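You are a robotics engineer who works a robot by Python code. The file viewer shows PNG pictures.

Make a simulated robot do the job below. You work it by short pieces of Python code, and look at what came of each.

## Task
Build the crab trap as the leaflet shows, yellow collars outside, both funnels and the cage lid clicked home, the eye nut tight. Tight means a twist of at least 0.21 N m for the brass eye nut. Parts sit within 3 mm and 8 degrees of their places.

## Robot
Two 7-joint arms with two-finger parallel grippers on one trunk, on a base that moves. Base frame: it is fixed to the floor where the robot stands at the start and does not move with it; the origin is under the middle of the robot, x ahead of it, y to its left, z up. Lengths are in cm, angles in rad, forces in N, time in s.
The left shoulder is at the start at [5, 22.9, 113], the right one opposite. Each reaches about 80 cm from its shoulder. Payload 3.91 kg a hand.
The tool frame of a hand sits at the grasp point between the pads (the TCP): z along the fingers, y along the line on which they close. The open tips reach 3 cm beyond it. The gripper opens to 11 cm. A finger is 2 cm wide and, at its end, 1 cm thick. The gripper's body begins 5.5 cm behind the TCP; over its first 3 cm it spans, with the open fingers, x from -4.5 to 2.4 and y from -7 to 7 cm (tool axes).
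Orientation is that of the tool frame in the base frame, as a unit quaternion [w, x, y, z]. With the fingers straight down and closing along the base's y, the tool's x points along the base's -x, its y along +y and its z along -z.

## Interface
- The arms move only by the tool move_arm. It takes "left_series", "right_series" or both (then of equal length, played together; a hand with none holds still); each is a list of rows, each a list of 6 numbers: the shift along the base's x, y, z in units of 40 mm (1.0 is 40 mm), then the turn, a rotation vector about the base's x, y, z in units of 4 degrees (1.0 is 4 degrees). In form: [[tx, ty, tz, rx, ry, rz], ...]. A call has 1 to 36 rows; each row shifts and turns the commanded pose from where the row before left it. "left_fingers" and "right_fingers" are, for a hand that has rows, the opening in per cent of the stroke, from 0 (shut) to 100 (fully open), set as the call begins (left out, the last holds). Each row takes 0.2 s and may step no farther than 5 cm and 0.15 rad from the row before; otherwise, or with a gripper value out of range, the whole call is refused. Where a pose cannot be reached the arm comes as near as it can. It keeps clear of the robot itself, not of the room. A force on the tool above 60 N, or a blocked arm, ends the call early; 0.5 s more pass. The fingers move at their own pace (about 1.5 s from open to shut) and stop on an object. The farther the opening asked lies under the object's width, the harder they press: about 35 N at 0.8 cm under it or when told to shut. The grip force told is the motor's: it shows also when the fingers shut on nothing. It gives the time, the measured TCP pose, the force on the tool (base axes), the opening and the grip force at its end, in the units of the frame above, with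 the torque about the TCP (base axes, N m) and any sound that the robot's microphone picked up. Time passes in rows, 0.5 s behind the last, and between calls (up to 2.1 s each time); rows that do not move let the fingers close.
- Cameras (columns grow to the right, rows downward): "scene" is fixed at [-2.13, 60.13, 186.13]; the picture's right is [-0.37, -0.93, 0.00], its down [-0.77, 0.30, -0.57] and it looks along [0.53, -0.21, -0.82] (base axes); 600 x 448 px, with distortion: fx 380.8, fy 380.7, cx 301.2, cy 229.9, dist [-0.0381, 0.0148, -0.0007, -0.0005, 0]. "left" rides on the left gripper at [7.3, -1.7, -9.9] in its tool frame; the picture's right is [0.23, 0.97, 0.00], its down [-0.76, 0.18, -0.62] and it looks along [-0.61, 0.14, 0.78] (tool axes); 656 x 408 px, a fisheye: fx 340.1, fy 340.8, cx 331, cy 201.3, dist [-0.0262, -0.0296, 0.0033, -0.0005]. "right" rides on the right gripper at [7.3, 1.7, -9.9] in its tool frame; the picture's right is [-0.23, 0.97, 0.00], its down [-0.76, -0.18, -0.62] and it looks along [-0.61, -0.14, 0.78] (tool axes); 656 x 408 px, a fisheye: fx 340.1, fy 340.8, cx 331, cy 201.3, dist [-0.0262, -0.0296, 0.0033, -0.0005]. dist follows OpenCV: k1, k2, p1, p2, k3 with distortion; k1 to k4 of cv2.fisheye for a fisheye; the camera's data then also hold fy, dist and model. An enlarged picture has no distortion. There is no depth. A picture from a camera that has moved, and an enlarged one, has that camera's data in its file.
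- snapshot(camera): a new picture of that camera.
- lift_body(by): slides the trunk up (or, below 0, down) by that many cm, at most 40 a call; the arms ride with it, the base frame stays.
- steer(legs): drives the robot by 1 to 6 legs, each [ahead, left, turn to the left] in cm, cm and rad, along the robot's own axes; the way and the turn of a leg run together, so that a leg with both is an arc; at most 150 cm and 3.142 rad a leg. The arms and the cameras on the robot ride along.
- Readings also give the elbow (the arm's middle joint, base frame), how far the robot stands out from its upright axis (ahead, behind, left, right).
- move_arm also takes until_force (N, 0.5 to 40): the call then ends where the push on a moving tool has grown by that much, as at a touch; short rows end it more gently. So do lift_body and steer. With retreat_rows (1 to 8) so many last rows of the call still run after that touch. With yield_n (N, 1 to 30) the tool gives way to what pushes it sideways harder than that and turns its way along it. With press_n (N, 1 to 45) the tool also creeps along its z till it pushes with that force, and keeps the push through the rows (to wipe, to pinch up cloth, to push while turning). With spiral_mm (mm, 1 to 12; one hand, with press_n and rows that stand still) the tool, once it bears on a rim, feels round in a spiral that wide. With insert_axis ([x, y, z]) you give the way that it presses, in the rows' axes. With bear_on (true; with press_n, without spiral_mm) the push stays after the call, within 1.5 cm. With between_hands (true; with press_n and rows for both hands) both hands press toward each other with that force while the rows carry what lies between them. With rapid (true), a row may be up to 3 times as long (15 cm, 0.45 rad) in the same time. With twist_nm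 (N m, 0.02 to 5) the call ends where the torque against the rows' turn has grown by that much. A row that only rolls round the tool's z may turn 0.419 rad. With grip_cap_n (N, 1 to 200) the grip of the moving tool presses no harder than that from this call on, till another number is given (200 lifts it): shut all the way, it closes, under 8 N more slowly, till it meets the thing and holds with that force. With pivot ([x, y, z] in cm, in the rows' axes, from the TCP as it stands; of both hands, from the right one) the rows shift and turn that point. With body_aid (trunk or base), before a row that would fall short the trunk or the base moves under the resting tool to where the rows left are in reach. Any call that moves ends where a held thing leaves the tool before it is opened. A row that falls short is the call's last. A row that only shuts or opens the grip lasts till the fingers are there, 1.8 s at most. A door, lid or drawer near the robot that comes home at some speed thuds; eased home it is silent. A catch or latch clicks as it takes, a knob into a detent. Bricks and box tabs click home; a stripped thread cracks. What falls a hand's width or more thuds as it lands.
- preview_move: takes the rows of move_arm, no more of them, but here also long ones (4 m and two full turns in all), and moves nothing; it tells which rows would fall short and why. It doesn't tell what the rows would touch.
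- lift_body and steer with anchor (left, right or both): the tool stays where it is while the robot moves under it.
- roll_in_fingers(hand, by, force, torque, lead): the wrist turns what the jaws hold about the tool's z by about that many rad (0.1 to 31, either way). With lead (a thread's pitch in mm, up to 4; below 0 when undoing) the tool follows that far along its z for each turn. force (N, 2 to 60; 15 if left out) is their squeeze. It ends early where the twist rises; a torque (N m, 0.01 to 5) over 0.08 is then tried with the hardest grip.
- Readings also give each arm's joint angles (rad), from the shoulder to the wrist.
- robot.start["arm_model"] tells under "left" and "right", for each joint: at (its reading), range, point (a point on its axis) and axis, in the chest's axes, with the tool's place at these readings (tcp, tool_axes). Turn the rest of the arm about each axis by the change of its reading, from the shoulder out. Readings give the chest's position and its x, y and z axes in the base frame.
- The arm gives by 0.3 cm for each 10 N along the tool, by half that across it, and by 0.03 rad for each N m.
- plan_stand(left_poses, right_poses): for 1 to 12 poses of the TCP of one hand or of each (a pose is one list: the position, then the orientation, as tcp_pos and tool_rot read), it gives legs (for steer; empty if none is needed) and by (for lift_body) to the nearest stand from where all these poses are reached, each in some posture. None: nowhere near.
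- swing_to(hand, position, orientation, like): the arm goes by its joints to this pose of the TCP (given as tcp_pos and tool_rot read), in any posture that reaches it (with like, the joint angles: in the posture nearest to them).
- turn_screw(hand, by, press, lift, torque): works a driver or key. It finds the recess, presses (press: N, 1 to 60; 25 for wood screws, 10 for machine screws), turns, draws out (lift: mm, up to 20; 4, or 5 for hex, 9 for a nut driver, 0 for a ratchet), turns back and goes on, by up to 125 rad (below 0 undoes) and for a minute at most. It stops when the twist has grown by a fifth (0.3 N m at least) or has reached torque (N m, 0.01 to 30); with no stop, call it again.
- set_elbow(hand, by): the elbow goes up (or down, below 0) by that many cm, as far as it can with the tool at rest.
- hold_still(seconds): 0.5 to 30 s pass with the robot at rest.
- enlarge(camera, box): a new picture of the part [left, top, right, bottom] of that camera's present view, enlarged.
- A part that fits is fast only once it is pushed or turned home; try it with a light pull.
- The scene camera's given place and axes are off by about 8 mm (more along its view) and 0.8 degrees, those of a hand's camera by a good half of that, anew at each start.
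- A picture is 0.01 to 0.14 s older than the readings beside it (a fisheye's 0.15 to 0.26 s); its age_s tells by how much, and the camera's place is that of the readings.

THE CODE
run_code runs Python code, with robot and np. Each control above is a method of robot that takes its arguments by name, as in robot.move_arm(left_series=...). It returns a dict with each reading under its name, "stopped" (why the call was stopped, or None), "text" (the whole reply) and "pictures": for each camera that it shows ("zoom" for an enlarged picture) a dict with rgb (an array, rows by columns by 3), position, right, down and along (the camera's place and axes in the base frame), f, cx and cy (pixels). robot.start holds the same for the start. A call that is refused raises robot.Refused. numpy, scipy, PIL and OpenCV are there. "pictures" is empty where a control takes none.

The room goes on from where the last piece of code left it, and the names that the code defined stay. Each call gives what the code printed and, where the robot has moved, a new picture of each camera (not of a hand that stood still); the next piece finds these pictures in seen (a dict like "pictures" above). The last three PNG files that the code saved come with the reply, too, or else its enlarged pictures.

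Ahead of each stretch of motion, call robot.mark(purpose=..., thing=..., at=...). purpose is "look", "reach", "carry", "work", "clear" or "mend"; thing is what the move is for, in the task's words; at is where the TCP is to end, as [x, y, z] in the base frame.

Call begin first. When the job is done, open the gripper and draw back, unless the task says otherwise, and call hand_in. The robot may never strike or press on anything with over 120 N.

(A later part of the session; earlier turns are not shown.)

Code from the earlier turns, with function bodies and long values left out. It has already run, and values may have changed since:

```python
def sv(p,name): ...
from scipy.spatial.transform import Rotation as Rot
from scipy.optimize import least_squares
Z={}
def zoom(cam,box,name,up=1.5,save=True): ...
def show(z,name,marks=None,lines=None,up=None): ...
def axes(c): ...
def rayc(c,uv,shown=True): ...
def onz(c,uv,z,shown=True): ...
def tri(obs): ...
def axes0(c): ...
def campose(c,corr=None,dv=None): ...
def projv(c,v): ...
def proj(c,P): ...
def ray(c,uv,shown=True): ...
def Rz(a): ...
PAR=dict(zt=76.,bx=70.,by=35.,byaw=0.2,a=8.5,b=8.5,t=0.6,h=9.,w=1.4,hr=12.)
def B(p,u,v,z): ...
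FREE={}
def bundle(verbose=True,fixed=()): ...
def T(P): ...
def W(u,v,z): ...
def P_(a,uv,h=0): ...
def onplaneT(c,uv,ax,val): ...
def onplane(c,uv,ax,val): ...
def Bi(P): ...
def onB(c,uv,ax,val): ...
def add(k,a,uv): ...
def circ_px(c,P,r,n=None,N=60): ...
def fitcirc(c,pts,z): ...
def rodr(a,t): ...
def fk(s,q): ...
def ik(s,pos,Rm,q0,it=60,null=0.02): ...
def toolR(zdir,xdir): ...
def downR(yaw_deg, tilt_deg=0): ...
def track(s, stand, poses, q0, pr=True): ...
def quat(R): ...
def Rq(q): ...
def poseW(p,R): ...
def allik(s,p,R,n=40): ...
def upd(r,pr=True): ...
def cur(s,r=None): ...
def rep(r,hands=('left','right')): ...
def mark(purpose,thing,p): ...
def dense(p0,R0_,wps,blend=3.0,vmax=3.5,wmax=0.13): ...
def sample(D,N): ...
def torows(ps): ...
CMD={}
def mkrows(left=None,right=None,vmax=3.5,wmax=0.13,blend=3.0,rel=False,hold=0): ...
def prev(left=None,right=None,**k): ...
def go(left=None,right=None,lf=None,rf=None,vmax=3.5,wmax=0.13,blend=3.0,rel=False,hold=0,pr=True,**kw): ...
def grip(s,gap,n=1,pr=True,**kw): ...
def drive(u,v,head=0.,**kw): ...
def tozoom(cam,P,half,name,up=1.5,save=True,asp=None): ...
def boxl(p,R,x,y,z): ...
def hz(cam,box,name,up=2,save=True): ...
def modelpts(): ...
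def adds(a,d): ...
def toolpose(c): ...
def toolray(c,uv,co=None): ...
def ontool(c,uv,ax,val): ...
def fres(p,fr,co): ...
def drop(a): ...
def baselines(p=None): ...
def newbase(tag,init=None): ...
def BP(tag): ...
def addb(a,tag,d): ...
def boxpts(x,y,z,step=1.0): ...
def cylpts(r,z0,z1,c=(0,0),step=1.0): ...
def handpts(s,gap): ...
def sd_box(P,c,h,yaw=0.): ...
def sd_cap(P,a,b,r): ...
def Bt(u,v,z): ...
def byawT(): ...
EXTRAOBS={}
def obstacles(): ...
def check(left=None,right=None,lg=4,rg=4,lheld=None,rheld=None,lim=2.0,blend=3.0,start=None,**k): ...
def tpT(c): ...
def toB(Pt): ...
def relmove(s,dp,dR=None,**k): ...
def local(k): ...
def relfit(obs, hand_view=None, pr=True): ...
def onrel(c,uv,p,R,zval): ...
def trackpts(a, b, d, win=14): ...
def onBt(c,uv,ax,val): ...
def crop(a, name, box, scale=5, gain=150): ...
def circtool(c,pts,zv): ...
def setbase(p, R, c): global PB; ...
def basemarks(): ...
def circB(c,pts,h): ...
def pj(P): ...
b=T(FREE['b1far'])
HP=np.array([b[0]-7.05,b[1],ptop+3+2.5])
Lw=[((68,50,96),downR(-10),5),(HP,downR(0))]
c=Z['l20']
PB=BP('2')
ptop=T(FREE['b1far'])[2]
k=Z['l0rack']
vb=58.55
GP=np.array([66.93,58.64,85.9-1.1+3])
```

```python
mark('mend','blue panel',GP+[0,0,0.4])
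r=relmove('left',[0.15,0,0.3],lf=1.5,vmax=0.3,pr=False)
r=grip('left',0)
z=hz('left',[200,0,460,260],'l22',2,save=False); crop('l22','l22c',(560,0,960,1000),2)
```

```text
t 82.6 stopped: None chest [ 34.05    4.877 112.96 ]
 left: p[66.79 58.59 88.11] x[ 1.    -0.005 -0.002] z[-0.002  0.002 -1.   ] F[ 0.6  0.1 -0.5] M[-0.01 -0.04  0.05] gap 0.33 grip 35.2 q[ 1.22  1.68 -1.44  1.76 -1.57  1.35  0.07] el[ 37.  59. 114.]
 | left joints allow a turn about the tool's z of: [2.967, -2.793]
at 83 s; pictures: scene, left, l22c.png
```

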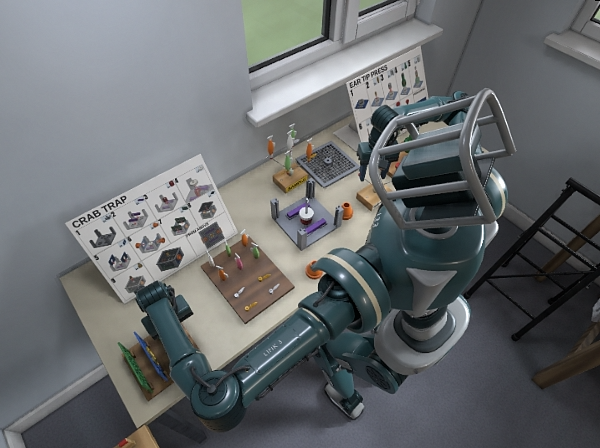

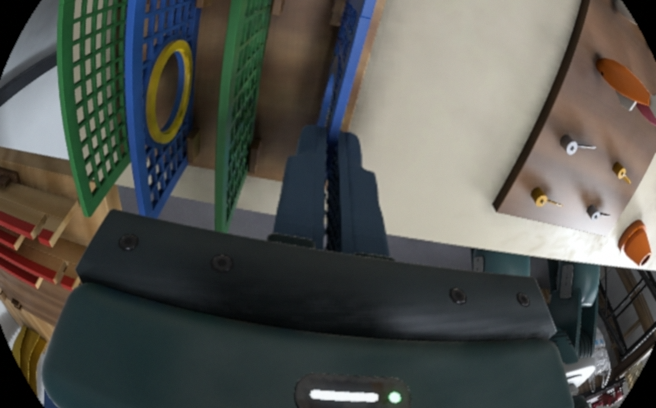

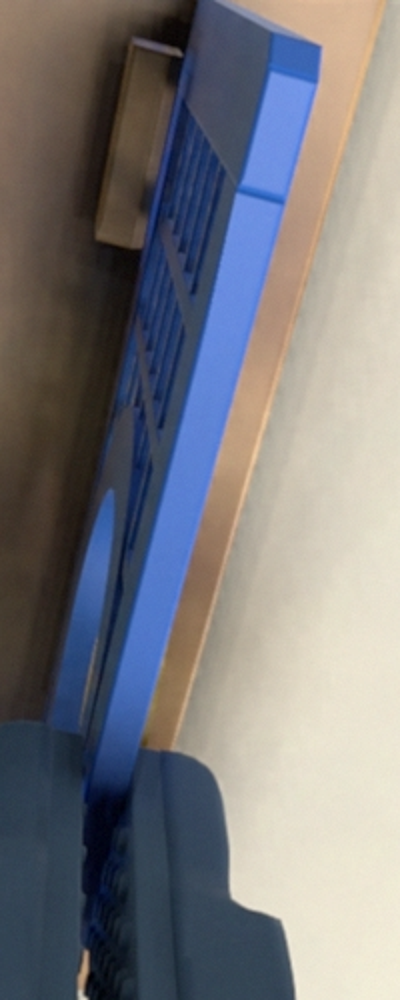

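```python
pL,RL=cur('left'); pR,RR=cur('right'); by=np.degrees(byawT())
panP=boxpts((-7.0,7.25),(-0.2,0.45),(2.2,10.8),0.5)
SL=7.99
HS=Bt(-0.12,-SL,9.41+0.8+10.75)
Lw=[(pL+[0,0,6],RL,3),((70,45,101),downR(0),6),((77,10,102.5),downR(by),5),(HS+[0,0,4.3],downR(by),2.5),(HS,downR(by))]
Rw=[((67,-23,103),downR(160))]
check(Lw,Rw,0.4,5.5,panP); prev(Lw,Rw,vmax=3.2)
mark('carry','blue panel',HS-[0,0,9.4])
r=go(Lw,Rw,vmax=3.2,hold=2)
z=hz('left',[230,0,430,170],'l23',2,save=False); show(z,'l23',marks=basemarks())
z=tozoom('scene',B(PB,0,-8,9.4),30,'s23',2,save=False); show(z,'s23',marks=basemarks())
```

```text
left close: [('postnr', 0.8, 'held', [78, -4, 98]), ('postfr', 0.8, 'held', [78, -4, 98])]
right close: []
rows 26 preview: every row is in reach
t 88.3 stopped: None chest [ 34.02    5.004 113.51 ]
 left: p[77.7  -4.21 97.93] x[ 0.999 -0.038  0.004] z[ 0.004 -0.001 -1.   ] F[ 0.7  0.3 -0.4] M[ 0.04 -0.01 -0.03] gap 0.33 grip 35.1 q[ 1.62 -0.04 -1.52  1.34 -1.54  1.63  1.34] el[ 70.  25. 115.]
 right: p[ 66.99 -22.99 103.01] x[-0.938  0.347 -0.002] z[ 0.003  0.001 -1.   ] F[-0.3  0.7  0. ] M[ 0.01 -0.01  0.02] gap 5.56 grip 0.0 q[ 1.56  1.26 -1.23  2.26 -1.36  1.83 -1.76] el[ 51. -47. 114.]
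 | left joints allow a turn about the tool's z of: [4.189, -1.745] / right joints allow a turn about the tool's z of: [4.712, -1.222]
at 88 s; pictures: scene, right, left, l23.png, s23.png
```

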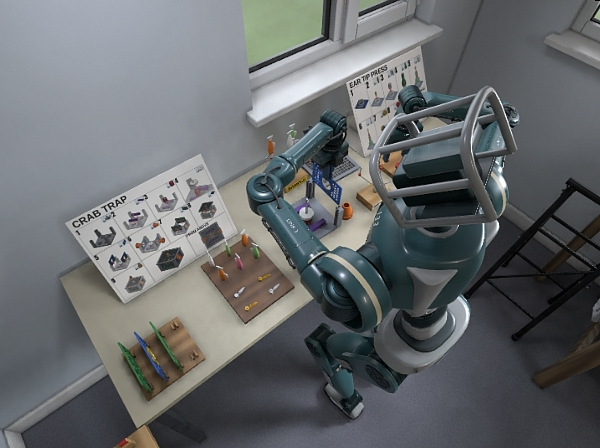

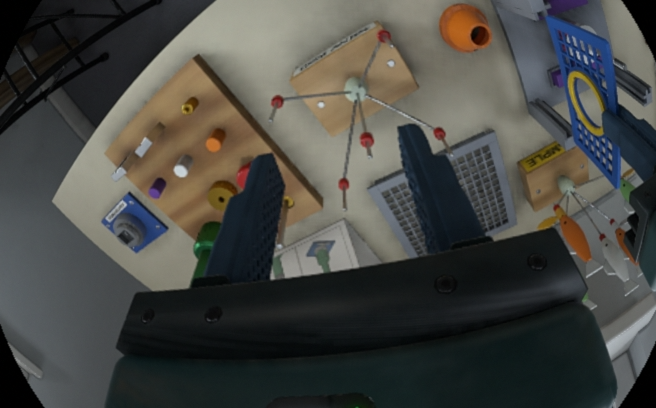

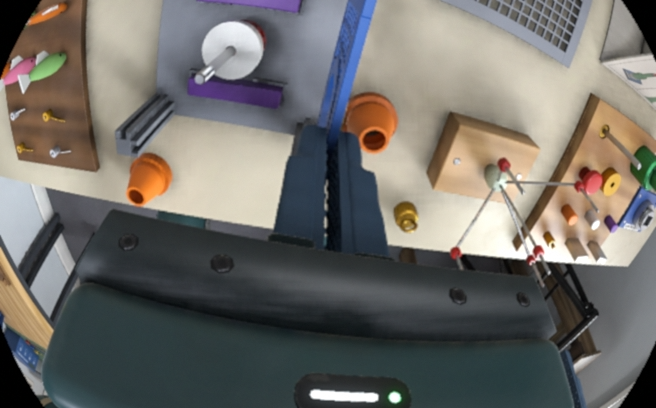

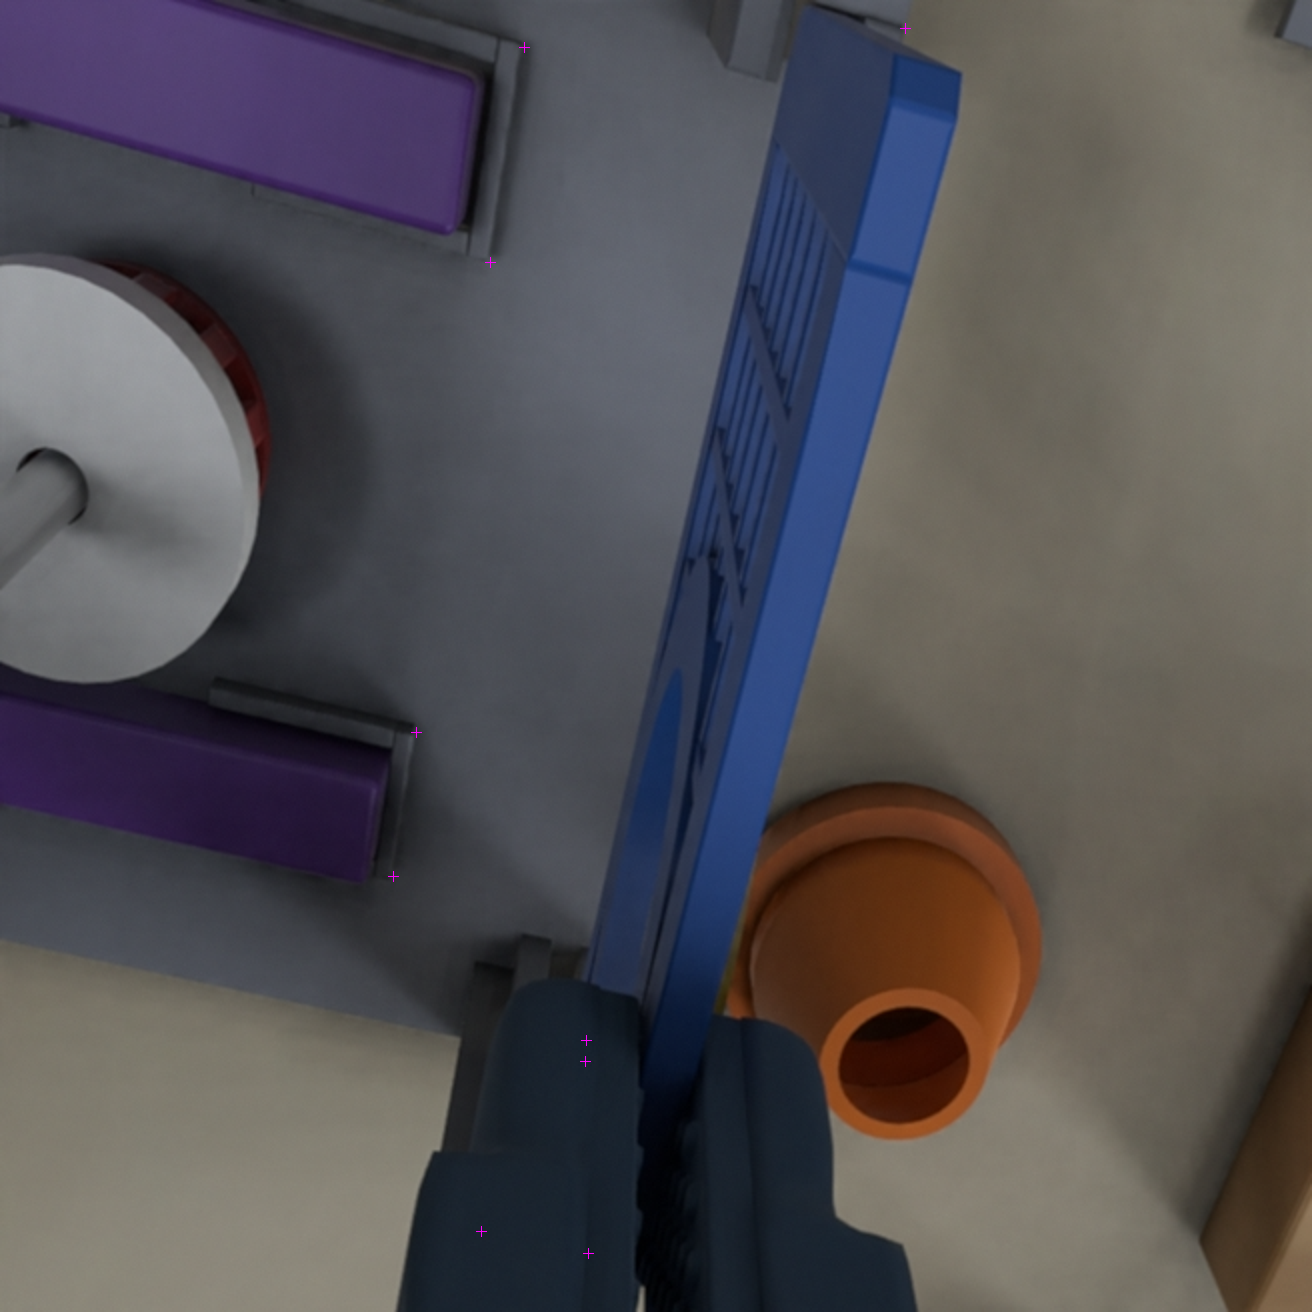

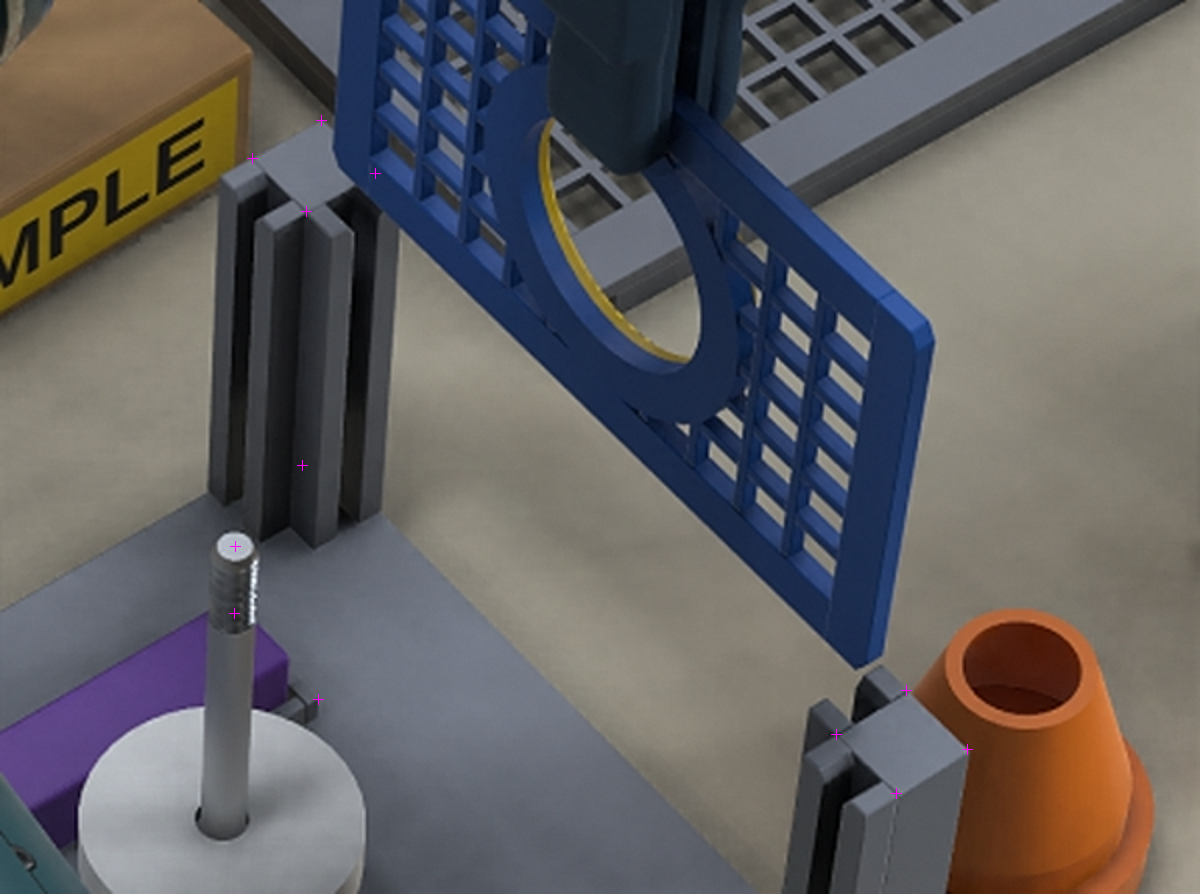

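```python
z=hz('left',[290,0,410,40],'l23b',1.5,save=False); show(z,'l23b',marks=basemarks())
z=hz('right',[490,0,640,150],'r23',2,save=False); show(z,'r23',marks=basemarks())
z=tozoom('scene',B(PB,-7.2,-8,9.8),7,'s23b',1.3,save=False); show(z,'s23b',marks=basemarks())
```

```text
at 88 s; pictures: l23b.png, r23.png, s23b.png
```

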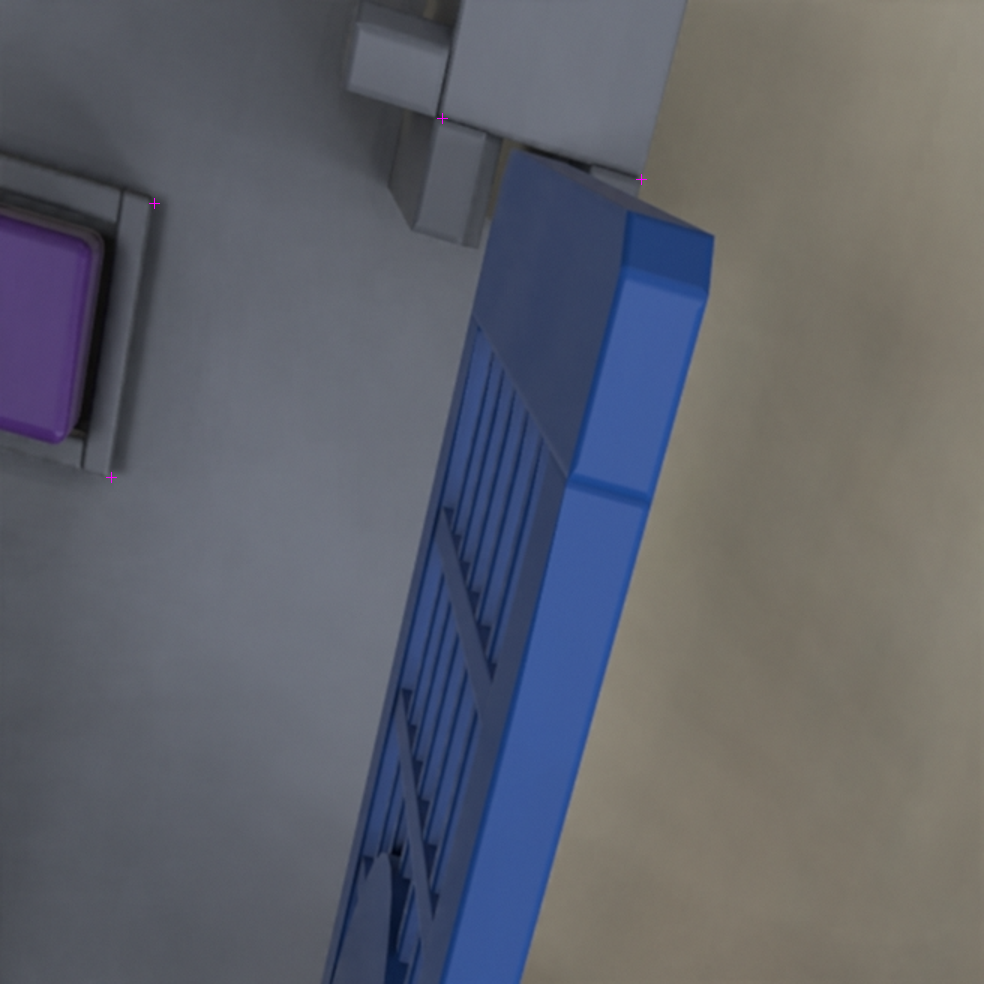

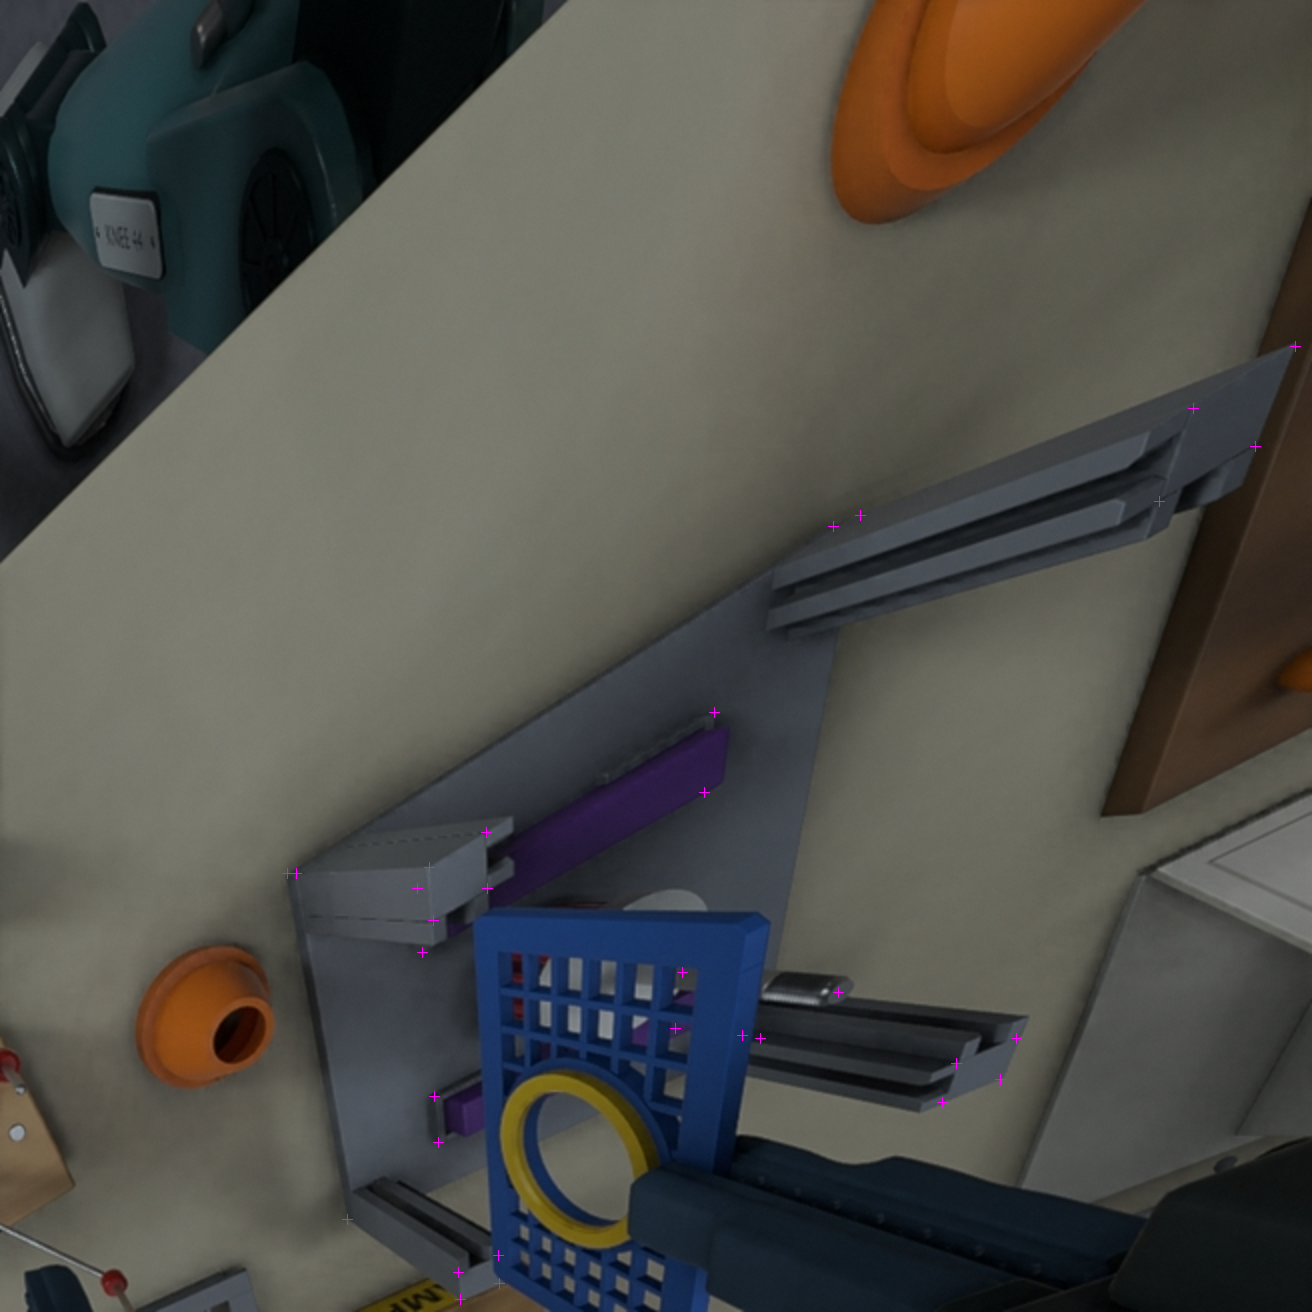

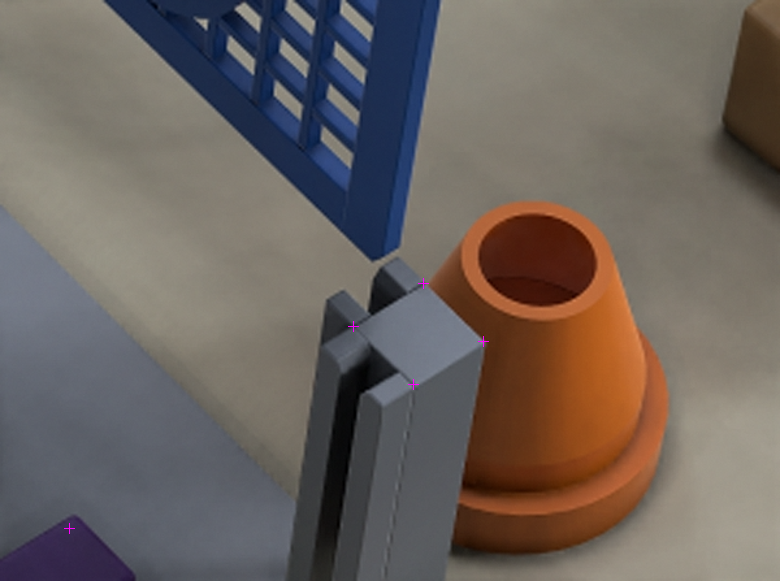

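```python
def camB(c):
    o,R=campose(c); return toB(T(o)),Rz(-PB['byaw'])@R
def jointfit(x0,R0_,baseobs,objobs,lines=(),prior=(0.3,0.02),pr=True,sig=0.02):
    # object pose in the base's frame; each camera may shift a little to agree with the base points it sees
    cams=sorted({(Z[a]['cam'],Z[a].get('view')) for a,d in list(baseobs)+list(objobs)},key=str); ci={k:i for i,k in enumerate(cams)}
    def mk(a,uv):
        c=Z[a]; o,R=camB(c); return ci[(c['cam'],c.get('view'))],o,R@rayc(c,uv)
    Lb=[(local(k),)+mk(a,uv) for a,d in baseobs for k,uv in d.items()]
    Lo=[(np.array(k,float),)+mk(a,uv) for a,d in objobs for k,uv in d.items()]
    Ll=[(np.array(P,float),np.array(dv,float))+mk(a,uv) for a,P,dv,uv in lines]
    def res(x):
        Ro=Rot.from_rotvec(x[3:6]).as_matrix()@R0_; po=x0+x[:3]; r=[]
        for P,i,o,d in Lb: r+=list(np.cross(P-o-x[6+3*i:9+3*i],d)/sig)
        for P,i,o,d in Lo: r+=list(np.cross(po+Ro@P-o-x[6+3*i:9+3*i],d)/sig)
        for P,dv,i,o,d in Ll:
            n=np.cross(Ro@dv,d); r.append((po+Ro@P-o-x[6+3*i:9+3*i])@n/np.linalg.norm(n)/sig)
        return np.r_[r,x[:3]/prior[0],x[3:6]/prior[1],x[6:]/0.1]
    s=least_squares(res,np.zeros(6+3*len(cams)),loss='soft_l1',f_scale=2.); r=res(s.x); n=len(Lb)+len(Lo)
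    sd=np.sqrt(np.diag(np.linalg.pinv(s.jac.T@s.jac)))[:6]
    if pr: print('res',np.round(np.linalg.norm(r[:3*n].reshape(-1,3),axis=1)*sig,2),np.round(r[3*n:3*n+len(Ll)]*sig,2),'sd',sd,'camshift',s.x[6:])
    return x0+s.x[:3],Rot.from_rotvec(s.x[3:6]).as_matrix()@R0_
H=8.55; ch=0.22
def panel_report(p,R):
    print('panel top mid',p,'x',R[:,0],'z',R[:,2],'bottom ends',p+R@[7.1,0,H],p+R@[-7.1,0,H])
pt,Rt=cur('left'); p0=toB(pt+Rt@[0.12,0,2.2]); R0_=Rz(-byawT())@Rt
bo=[('l23b',dict(posti_fr=(441,119),postu_fr=(640,178),fo_fr=(156,197),fi_fr=(109,473))),('l23',dict(fi_nr=(415,731))),('s23',dict(posti_fr=(306,212),rod=(234,546))),('s23b',dict(posti_nr=(355,326),post_nr=(486,343),postu_nr=(428,284),postv_nr=(413,386))),('r23',dict(post_nr=(429,867),postv_nr=(486,832),posti_nr=(487,889),postu_nr=(431,920)))]
oo=[('l23b',{(7.1,-0.2,ch):(627,211),(7.1,0.2,ch):(714,236),(7.1,-0.2,H-ch):(512,152)}),('s23b',{(-7.1,-0.2,H-ch):(373,261),(-7.1,0.2,H-ch):(400,247)}),('s23',{(7.1,-0.2,H-ch):(334,158),(-7.1,-0.2,ch):(918,350),(-7.1,0.2,ch):(935,341)}),('r23',{(-7.1,0.2,H-ch):(475,918),(7.1,0.2,H-ch):(495,1268)})]
li=[('l23',(0,0.2,0),(1,0,0),(713,1020)),('l23',(0,0.2,0),(1,0,0),(780,775)),('l23',(0,-0.2,H),(1,0,0),(590,975)),('l23',(0,-0.2,H),(1,0,0),(680,560))]
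p,R=jointfit(p0,R0_,bo,oo,li); panel_report(p,R); print('from readings'); panel_report(p0,R0_)
pr_,Rr=relfit(bo[:2]); print('slot edges',[onrel(Z['l23b'],uv,pr_,Rr,9.3) for uv in [(501,137),(478,247),(591,167),(415,230)]])
```

```text
res [0.03 0.02 0.04 0.04 0.02 0.02 0.03 0.02 0.03 0.06 0.02 0.01 0.03 0.03 0.06 0.01 0.01 0.03 0.13 0.07 0.03 0.02 0.05 0.06 0.07] [0.01 0.01 0.04 0.01] sd [0.014 0.014 0.024 0.002 0.002 0.001] camshift [-0.022 -0.002 -0.01  -0.175 -0.332  0.592  0.019  0.    -0.002]
panel top mid [ 0.018 -8.005 18.89 ] x [1.    0.01  0.007] z [ 0.007  0.004 -1.   ] bottom ends [ 7.175 -7.905 10.389] [-7.024 -8.042 10.292]
from readings
panel top mid [ 0.102 -7.949 18.87 ] x [1.    0.007 0.004] z [ 0.004 -0.001 -1.   ] bottom ends [ 7.236 -7.903 10.349] [-6.964 -8.004 10.292]
relfit shift [ 0.01  -0.039 -0.013  0.001  0.002  0.003] res [0.02 0.01 0.03 0.02 0.01]
slot edges [array([ 7.21 , -7.699,  9.3  ]), array([ 6.525, -7.716,  9.3  ]), array([ 7.198, -8.406,  9.3  ]), array([ 6.513, -7.221,  9.3  ])]
at 88 s; pictures: none, as the robot has not moved
```

```python
def corrected(s,p,R,pd,Rd):
    # tool pose (table frame) that brings a held thing from pose (p,R) to (pd,Rd), both in the base's frame
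    pt,Rt=CMD[s]; Y=Rz(byawT()); dR=Y@Rd@R.T@Y.T; pm,_=cur(s)
    po=Bt(0,0,0)+Y@p; pn=Bt(0,0,0)+Y@pd
    return pt+(pn+dR@(pm-po)-pm), dR@Rt
Rd=downR(0); pd=np.array([-0.02,-SL,p[2]])
pn,Rn=corrected('left',p,R,pd,Rd); print(pn-CMD['left'][0],Rot.from_matrix(Rn@CMD['left'][1].T).as_rotvec())
r=go(left=[(pn+[0,0,-0.35],Rn,0),(pn+[0,0,-2.4],Rn)],vmax=0.25,rel=True,until_force=4)
```

```text
[-0.021  0.025  0.   ] [-0.003  0.007 -0.01 ]
t 90.9 stopped: None chest [ 34.016   4.995 113.51 ]
 left: p[77.72 -4.12 95.49] x[ 0.999 -0.044 -0.009] z[-0.009 -0.004 -1.   ] F[-0.5 -0.5 -0.3] M[-0.08 -0.01  0.04] gap 0.33 grip 35.3 q[ 1.58 -0.03 -1.54  1.34 -1.56  1.6   1.32] el[ 70.  25. 114.]
 | left joints allow a turn about the tool's z of: [4.189, -1.571]
at 91 s; pictures: scene, left
```

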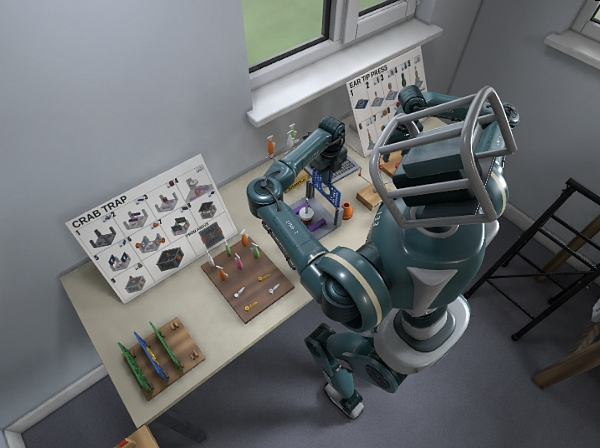

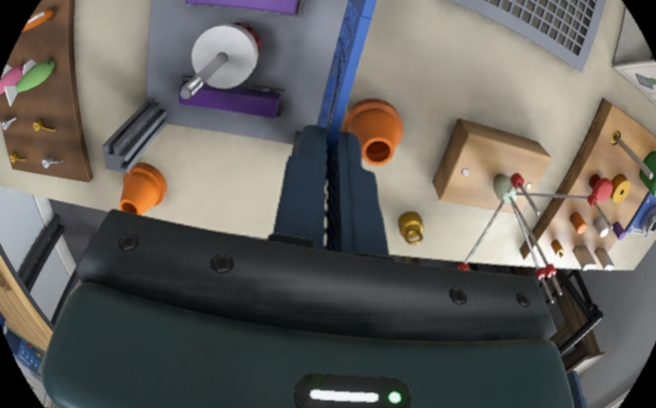

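```python
z=tozoom('scene',B(PB,0,-8,9.4),28,'s24',1.3)
pn,Rn=CMD['left']; Rn2=Rot.from_rotvec([0,-0.004,0]).as_matrix()@Rn
r=go(left=[(pn+[0,0,-7.35],Rn2)],vmax=0.6,rel=True,until_force=6)
```

```text
t 94.9 stopped: stopped in row 15 (left hand): the force on the tool changed by as much as was asked; the commanded pose now lies on the row's line, as far along as the tool got chest [ 34.01    5.007 113.5  ]
 left: p[77.56 -4.33 88.35] x[ 0.999 -0.044 -0.   ] z[-0.    -0.002 -1.   ] F[-0.2 -0.3  0.6] M[ 0.    0.01 -0.01] gap 0.33 grip 35.5 q[ 1.47 -0.04 -1.64  1.32 -1.66  1.49  1.32] el[ 69.  25. 110.]
 | left joints allow a turn about the tool's z of: [4.189, -1.745] / stopped in row 15 (left hand): the force on the tool changed by as much as was asked; the commanded pose now lies on the row's line, as far along as the tool got
at 95 s; pictures: scene, left, s24.png
```

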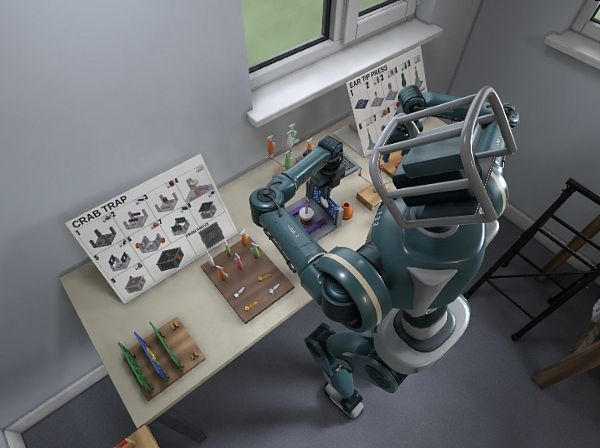

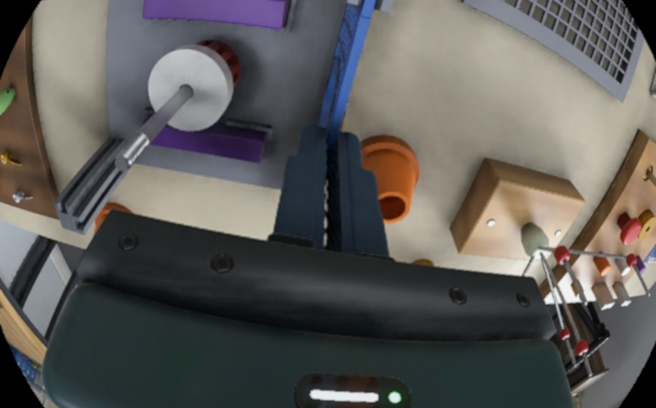

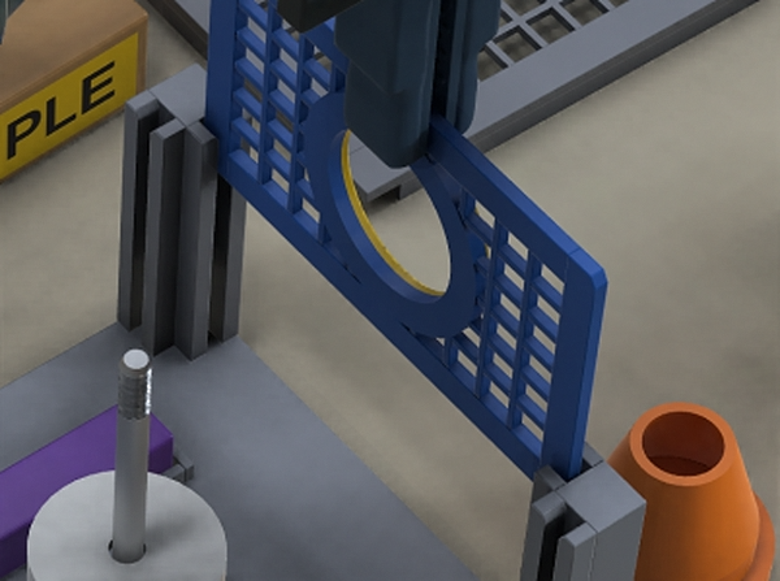

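```python
mark('clear','blue panel',(77.6,-4.3,95))
r=grip('left',2.6,pr=False)
pL,RL=cur('left'); GP=np.array([66.93,67.9,88.18])
Lw=[(pL+[0,0,7.5],RL,4),((68,55,96),downR(0),6),(GP+[0,0,6],downR(0),3),(GP,downR(0))]
check(Lw,None,2.6); prev(Lw,None,vmax=3.2)
mark('reach','second blue panel',GP)
r=go(Lw,None,vmax=3.2,hold=1)
z=tozoom('scene',B(PB,0,0,5),45,'s25',1.6,save=False); show(z,'s25',marks=basemarks())
```

```text
left close: []
rows 29 preview: every row is in reach
t 102.0 stopped: None chest [ 34.025   4.96  113.16 ]
 left: p[66.67 67.96 88.11] x[ 1.    -0.003 -0.   ] z[-0.    -0.002 -1.   ] F[-0.2 -0.2  0.9] M[ 0.   -0.02 -0.04] gap 2.64 grip 0.0 q[ 1.3   1.64 -1.52  1.4  -1.51  1.36 -0.25] el[ 39.  59. 113.]
 | left joints allow a turn about the tool's z of: [2.618, -3.142]
at 102 s; pictures: scene, left, s25.png
```

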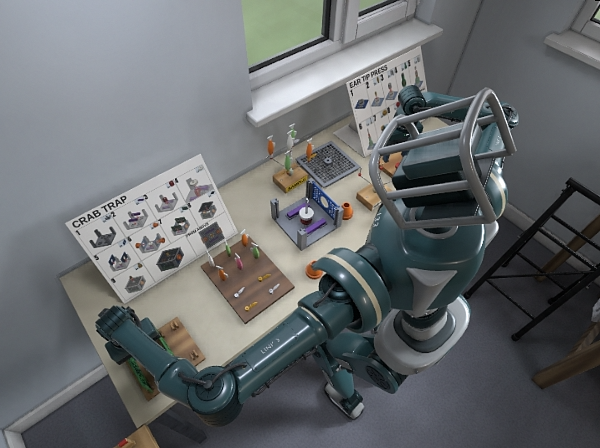

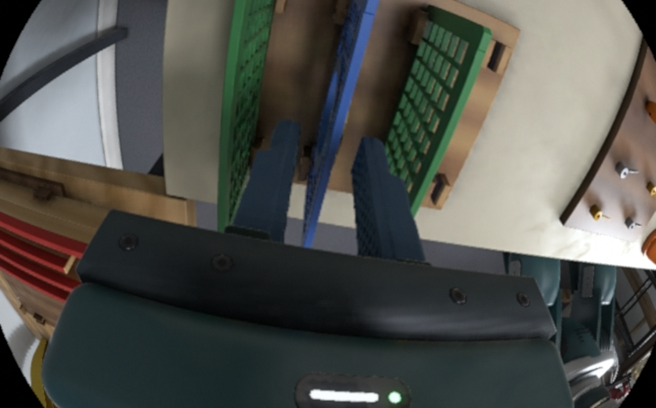

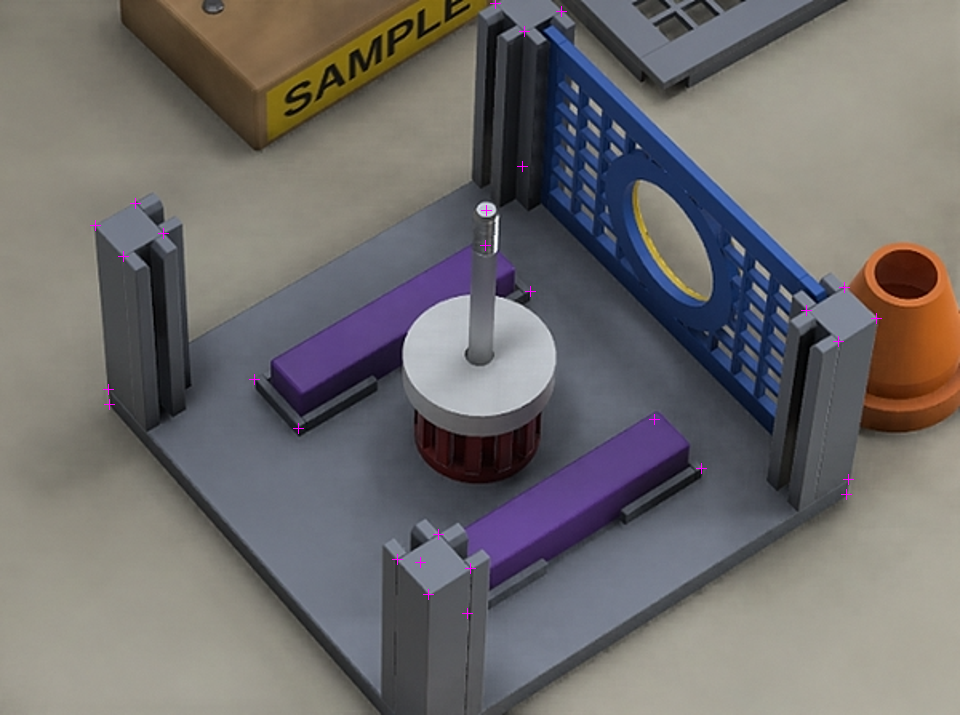

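```python
r=grip('left',0)
if r['left_finger_gap']<0.45:
    pL,RL=cur('left'); H=8.45
    HS=Bt(0.25,SL,9.41+0.8+10.65)
    Lw=[(pL+[0,0,7],RL,3),((68,56,100.5),downR(-15),6),((72,36,101),downR(-100),6),(HS+[0,4,3.5],downR(by-180),3),(HS,downR(by-180))]
    check(Lw,None,0.4,5.5,panP); rows,PS=mkrows(Lw,None,vmax=3.2,wmax=0.135); print(len(rows['left_series'])); prev(Lw,None,vmax=3.2,wmax=0.135)
```

```text
t 102.8 stopped: None chest [ 34.025   4.96  113.16 ]
 left: p[66.69 67.96 88.12] x[ 1.    -0.003 -0.   ] z[-0.    -0.002 -1.   ] F[ 0.1 -0.3 -0.3] M[-0.   -0.01  0.01] gap 0.36 grip 35.5 q[ 1.3   1.64 -1.52  1.4  -1.51  1.36 -0.25] el[ 39.  59. 113.]
 | left joints allow a turn about the tool's z of: [2.618, -3.142]
left close: [('postnl', 0.7, 'held', [79, 12, 98]), ('postfl', 0.7, 'held', [79, 12, 98])]
31
rows 31 preview: every row is in reach
at 103 s; pictures: scene, left
```

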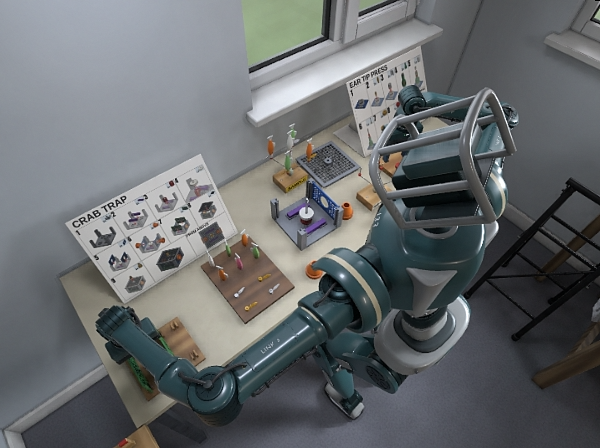

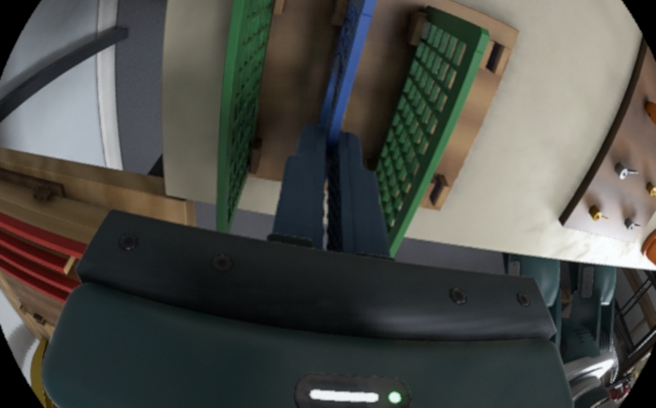

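```python
EXTRAOBS['g1']=lambda P:sd_box(P,(66.93,63.29,81.6),(7.1,0.2,4.3)); EXTRAOBS['g2']=lambda P:sd_box(P,(66.93,72.5,81.6),(7.1,0.2,4.3))
EXTRAOBS['pR']=lambda P:sd_box(P,Bt(0,-SL,5),(7.1,0.2,4.25),byawT())
Lw=[(pL+[0,0,11.5],RL,2.5),((68,56,101),downR(-20),5),((72,36,101),downR(-100),6),(HS+[0,4,3.5],downR(by-180),3),(HS,downR(by-180))]
check(Lw,None,0.4,5.5,panP)
mark('carry','second blue panel',HS-[0,0,9.4])
r=go(Lw,None,vmax=3.2,wmax=0.135,hold=2)
z=hz('left',[290,0,410,40],'l26b',1.5,save=False); show(z,'l26b',marks=basemarks())
z=tozoom('scene',B(PB,0,8,11),32,'s26',2,save=False); show(z,'s26',marks=basemarks())
z=hz('left',[230,0,430,170],'l26',2,save=False)
```

```text
left close: [('postnl', 0.7, 'held', [79, 12, 98]), ('postfl', 0.7, 'held', [79, 12, 98])]
t 109.7 stopped: None chest [ 33.952   4.932 113.26 ]
 left: p[78.81 11.55 97.53] x[-0.999  0.046 -0.002] z[ 0.002  0.002 -1.   ] F[ 0.1 -0.  -0.5] M[-0.03 -0.01 -0.01] gap 0.33 grip 35.6 q[ 1.52  0.44 -1.4   1.71 -1.6   1.72 -1.92] el[ 68.  40. 112.]
 | left joints allow a turn about the tool's z of: [1.047, -4.887]
at 110 s; pictures: scene, left, l26b.png, s26.png
```

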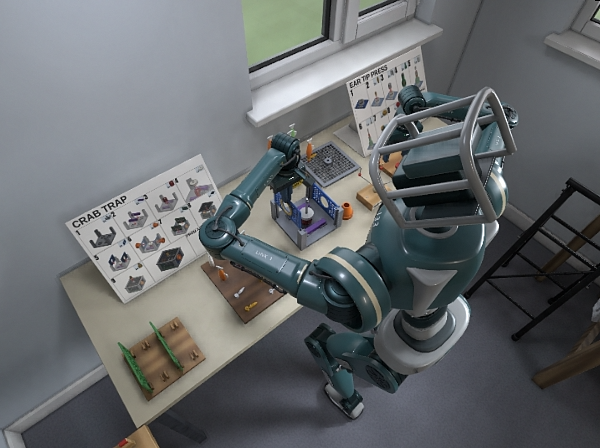

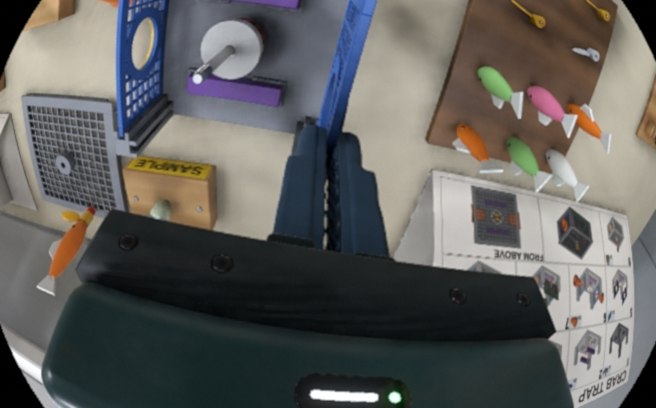

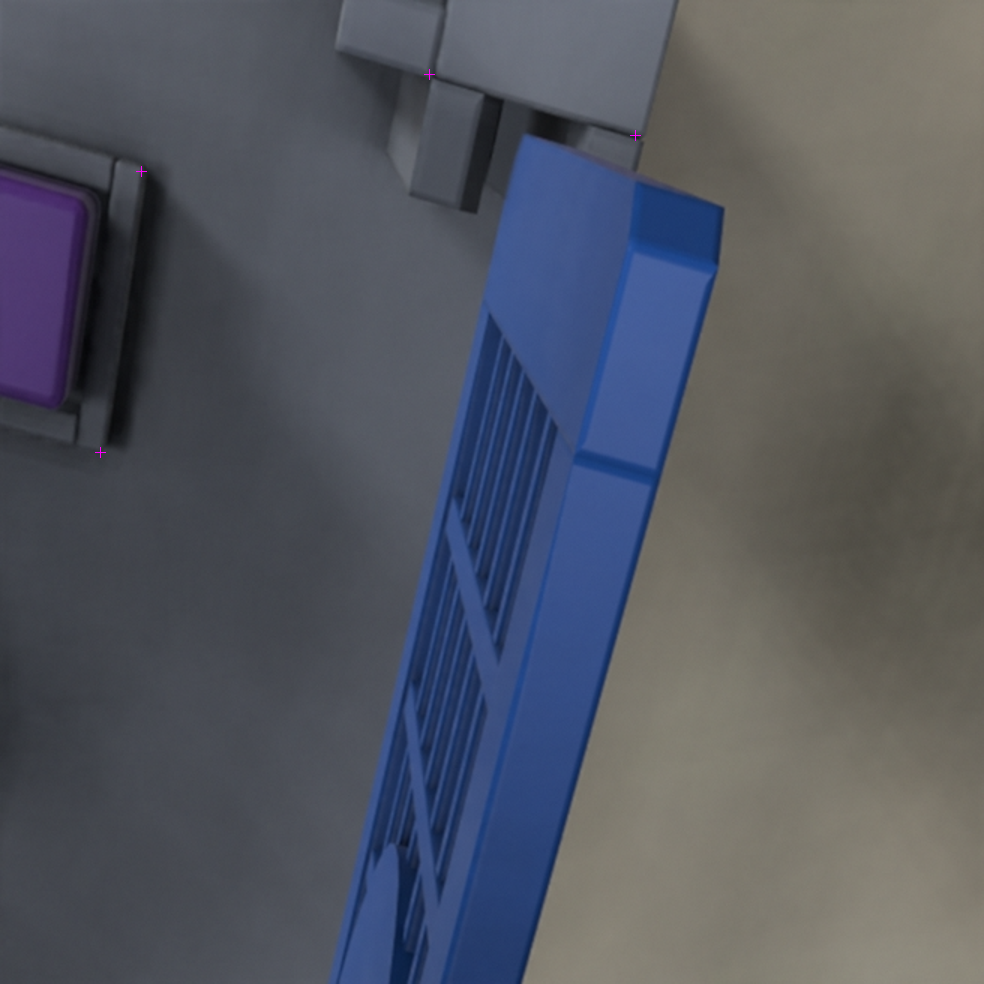

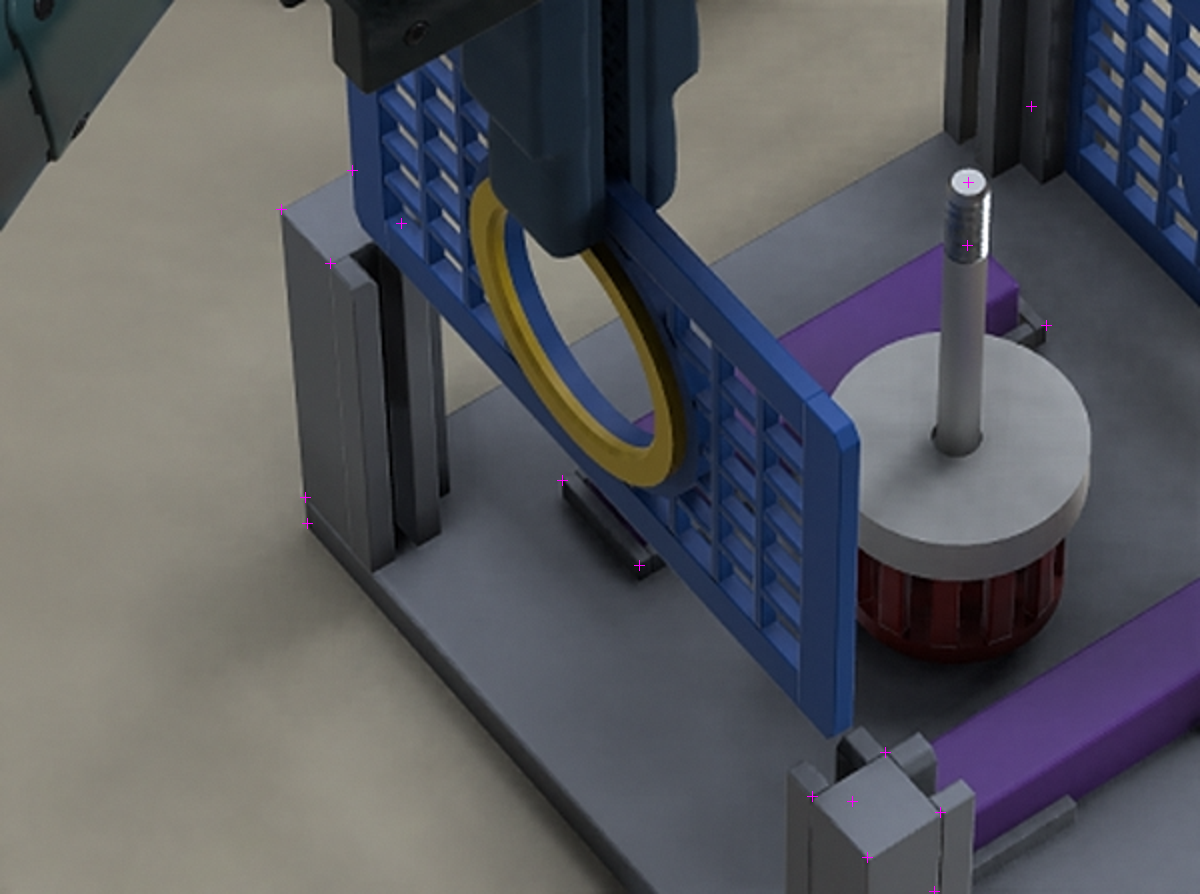

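```python
pt,Rt=cur('left'); p0=toB(pt+Rt@[0.25,0,2.2]); R0_=Rz(-byawT())@Rt
bo=[('l26b',dict(posti_nl=(434,74),postu_nl=(641,134),fo_nl=(147,165),fi_nl=(107,449))),('s26',dict(post_fl=(280,210),postu_fl=(331,264),rod=(967,182),posti_nl=(885,753),postu_nl=(812,797),postv_nl=(940,812),post_nl=(867,859)))]
oo=[('l26b',{(7.1,-0.2,ch):(636,181),(7.1,0.2,ch):(725,208),(7.1,-0.2,H-ch):(526,135)}),('s26',{(7.1,0.2,ch):(841,453),(7.1,-0.2,ch):(861,443),(7.1,0.2,H-ch):(834,737),(7.1,-0.2,H-ch):(853,725),(-7.1,0.2,H-ch):(354,208)})]
li=[('l26b',(0,0.2,0),(1,0,0),(522,982)),('l26b',(0,-0.2,H),(1,0,0),(331,982)),('s26',(0,0.2,H),(1,0,0),(430,304)),('s26',(0,0.2,H),(1,0,0),(780,681)),('s26',(-7.1,0.2,0),(0,0,1),(347,90))]
p,R=jointfit(p0,R0_,bo,oo,li); panel_report(p,R); print('from readings'); panel_report(p0,R0_)
```

```text
res [0.03 0.01 0.05 0.03 0.03 0.01 0.03 0.01 0.01 0.02 0.02 0.04 0.04 0.06 0.01 0.04 0.02 0.02 0.03] [-0.    0.03  0.04 -0.06 -0.01] sd [0.018 0.016 0.031 0.002 0.002 0.001] camshift [ 0.017 -0.058  0.038  0.018 -0.015 -0.021]
panel top mid [ 0.016  8.045 18.797] x [-1.    -0.002 -0.007] z [ 0.007 -0.002 -1.   ] bottom ends [-7.022  8.013 10.296] [ 7.177  8.041 10.399]
from readings
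panel top mid [ 0.141  7.849 18.469] x [-1.     0.001 -0.002] z [ 0.002  0.002 -1.   ] bottom ends [-6.94   7.871 10.003] [ 7.26   7.855 10.035]
at 110 s; pictures: none, as the robot has not moved
```

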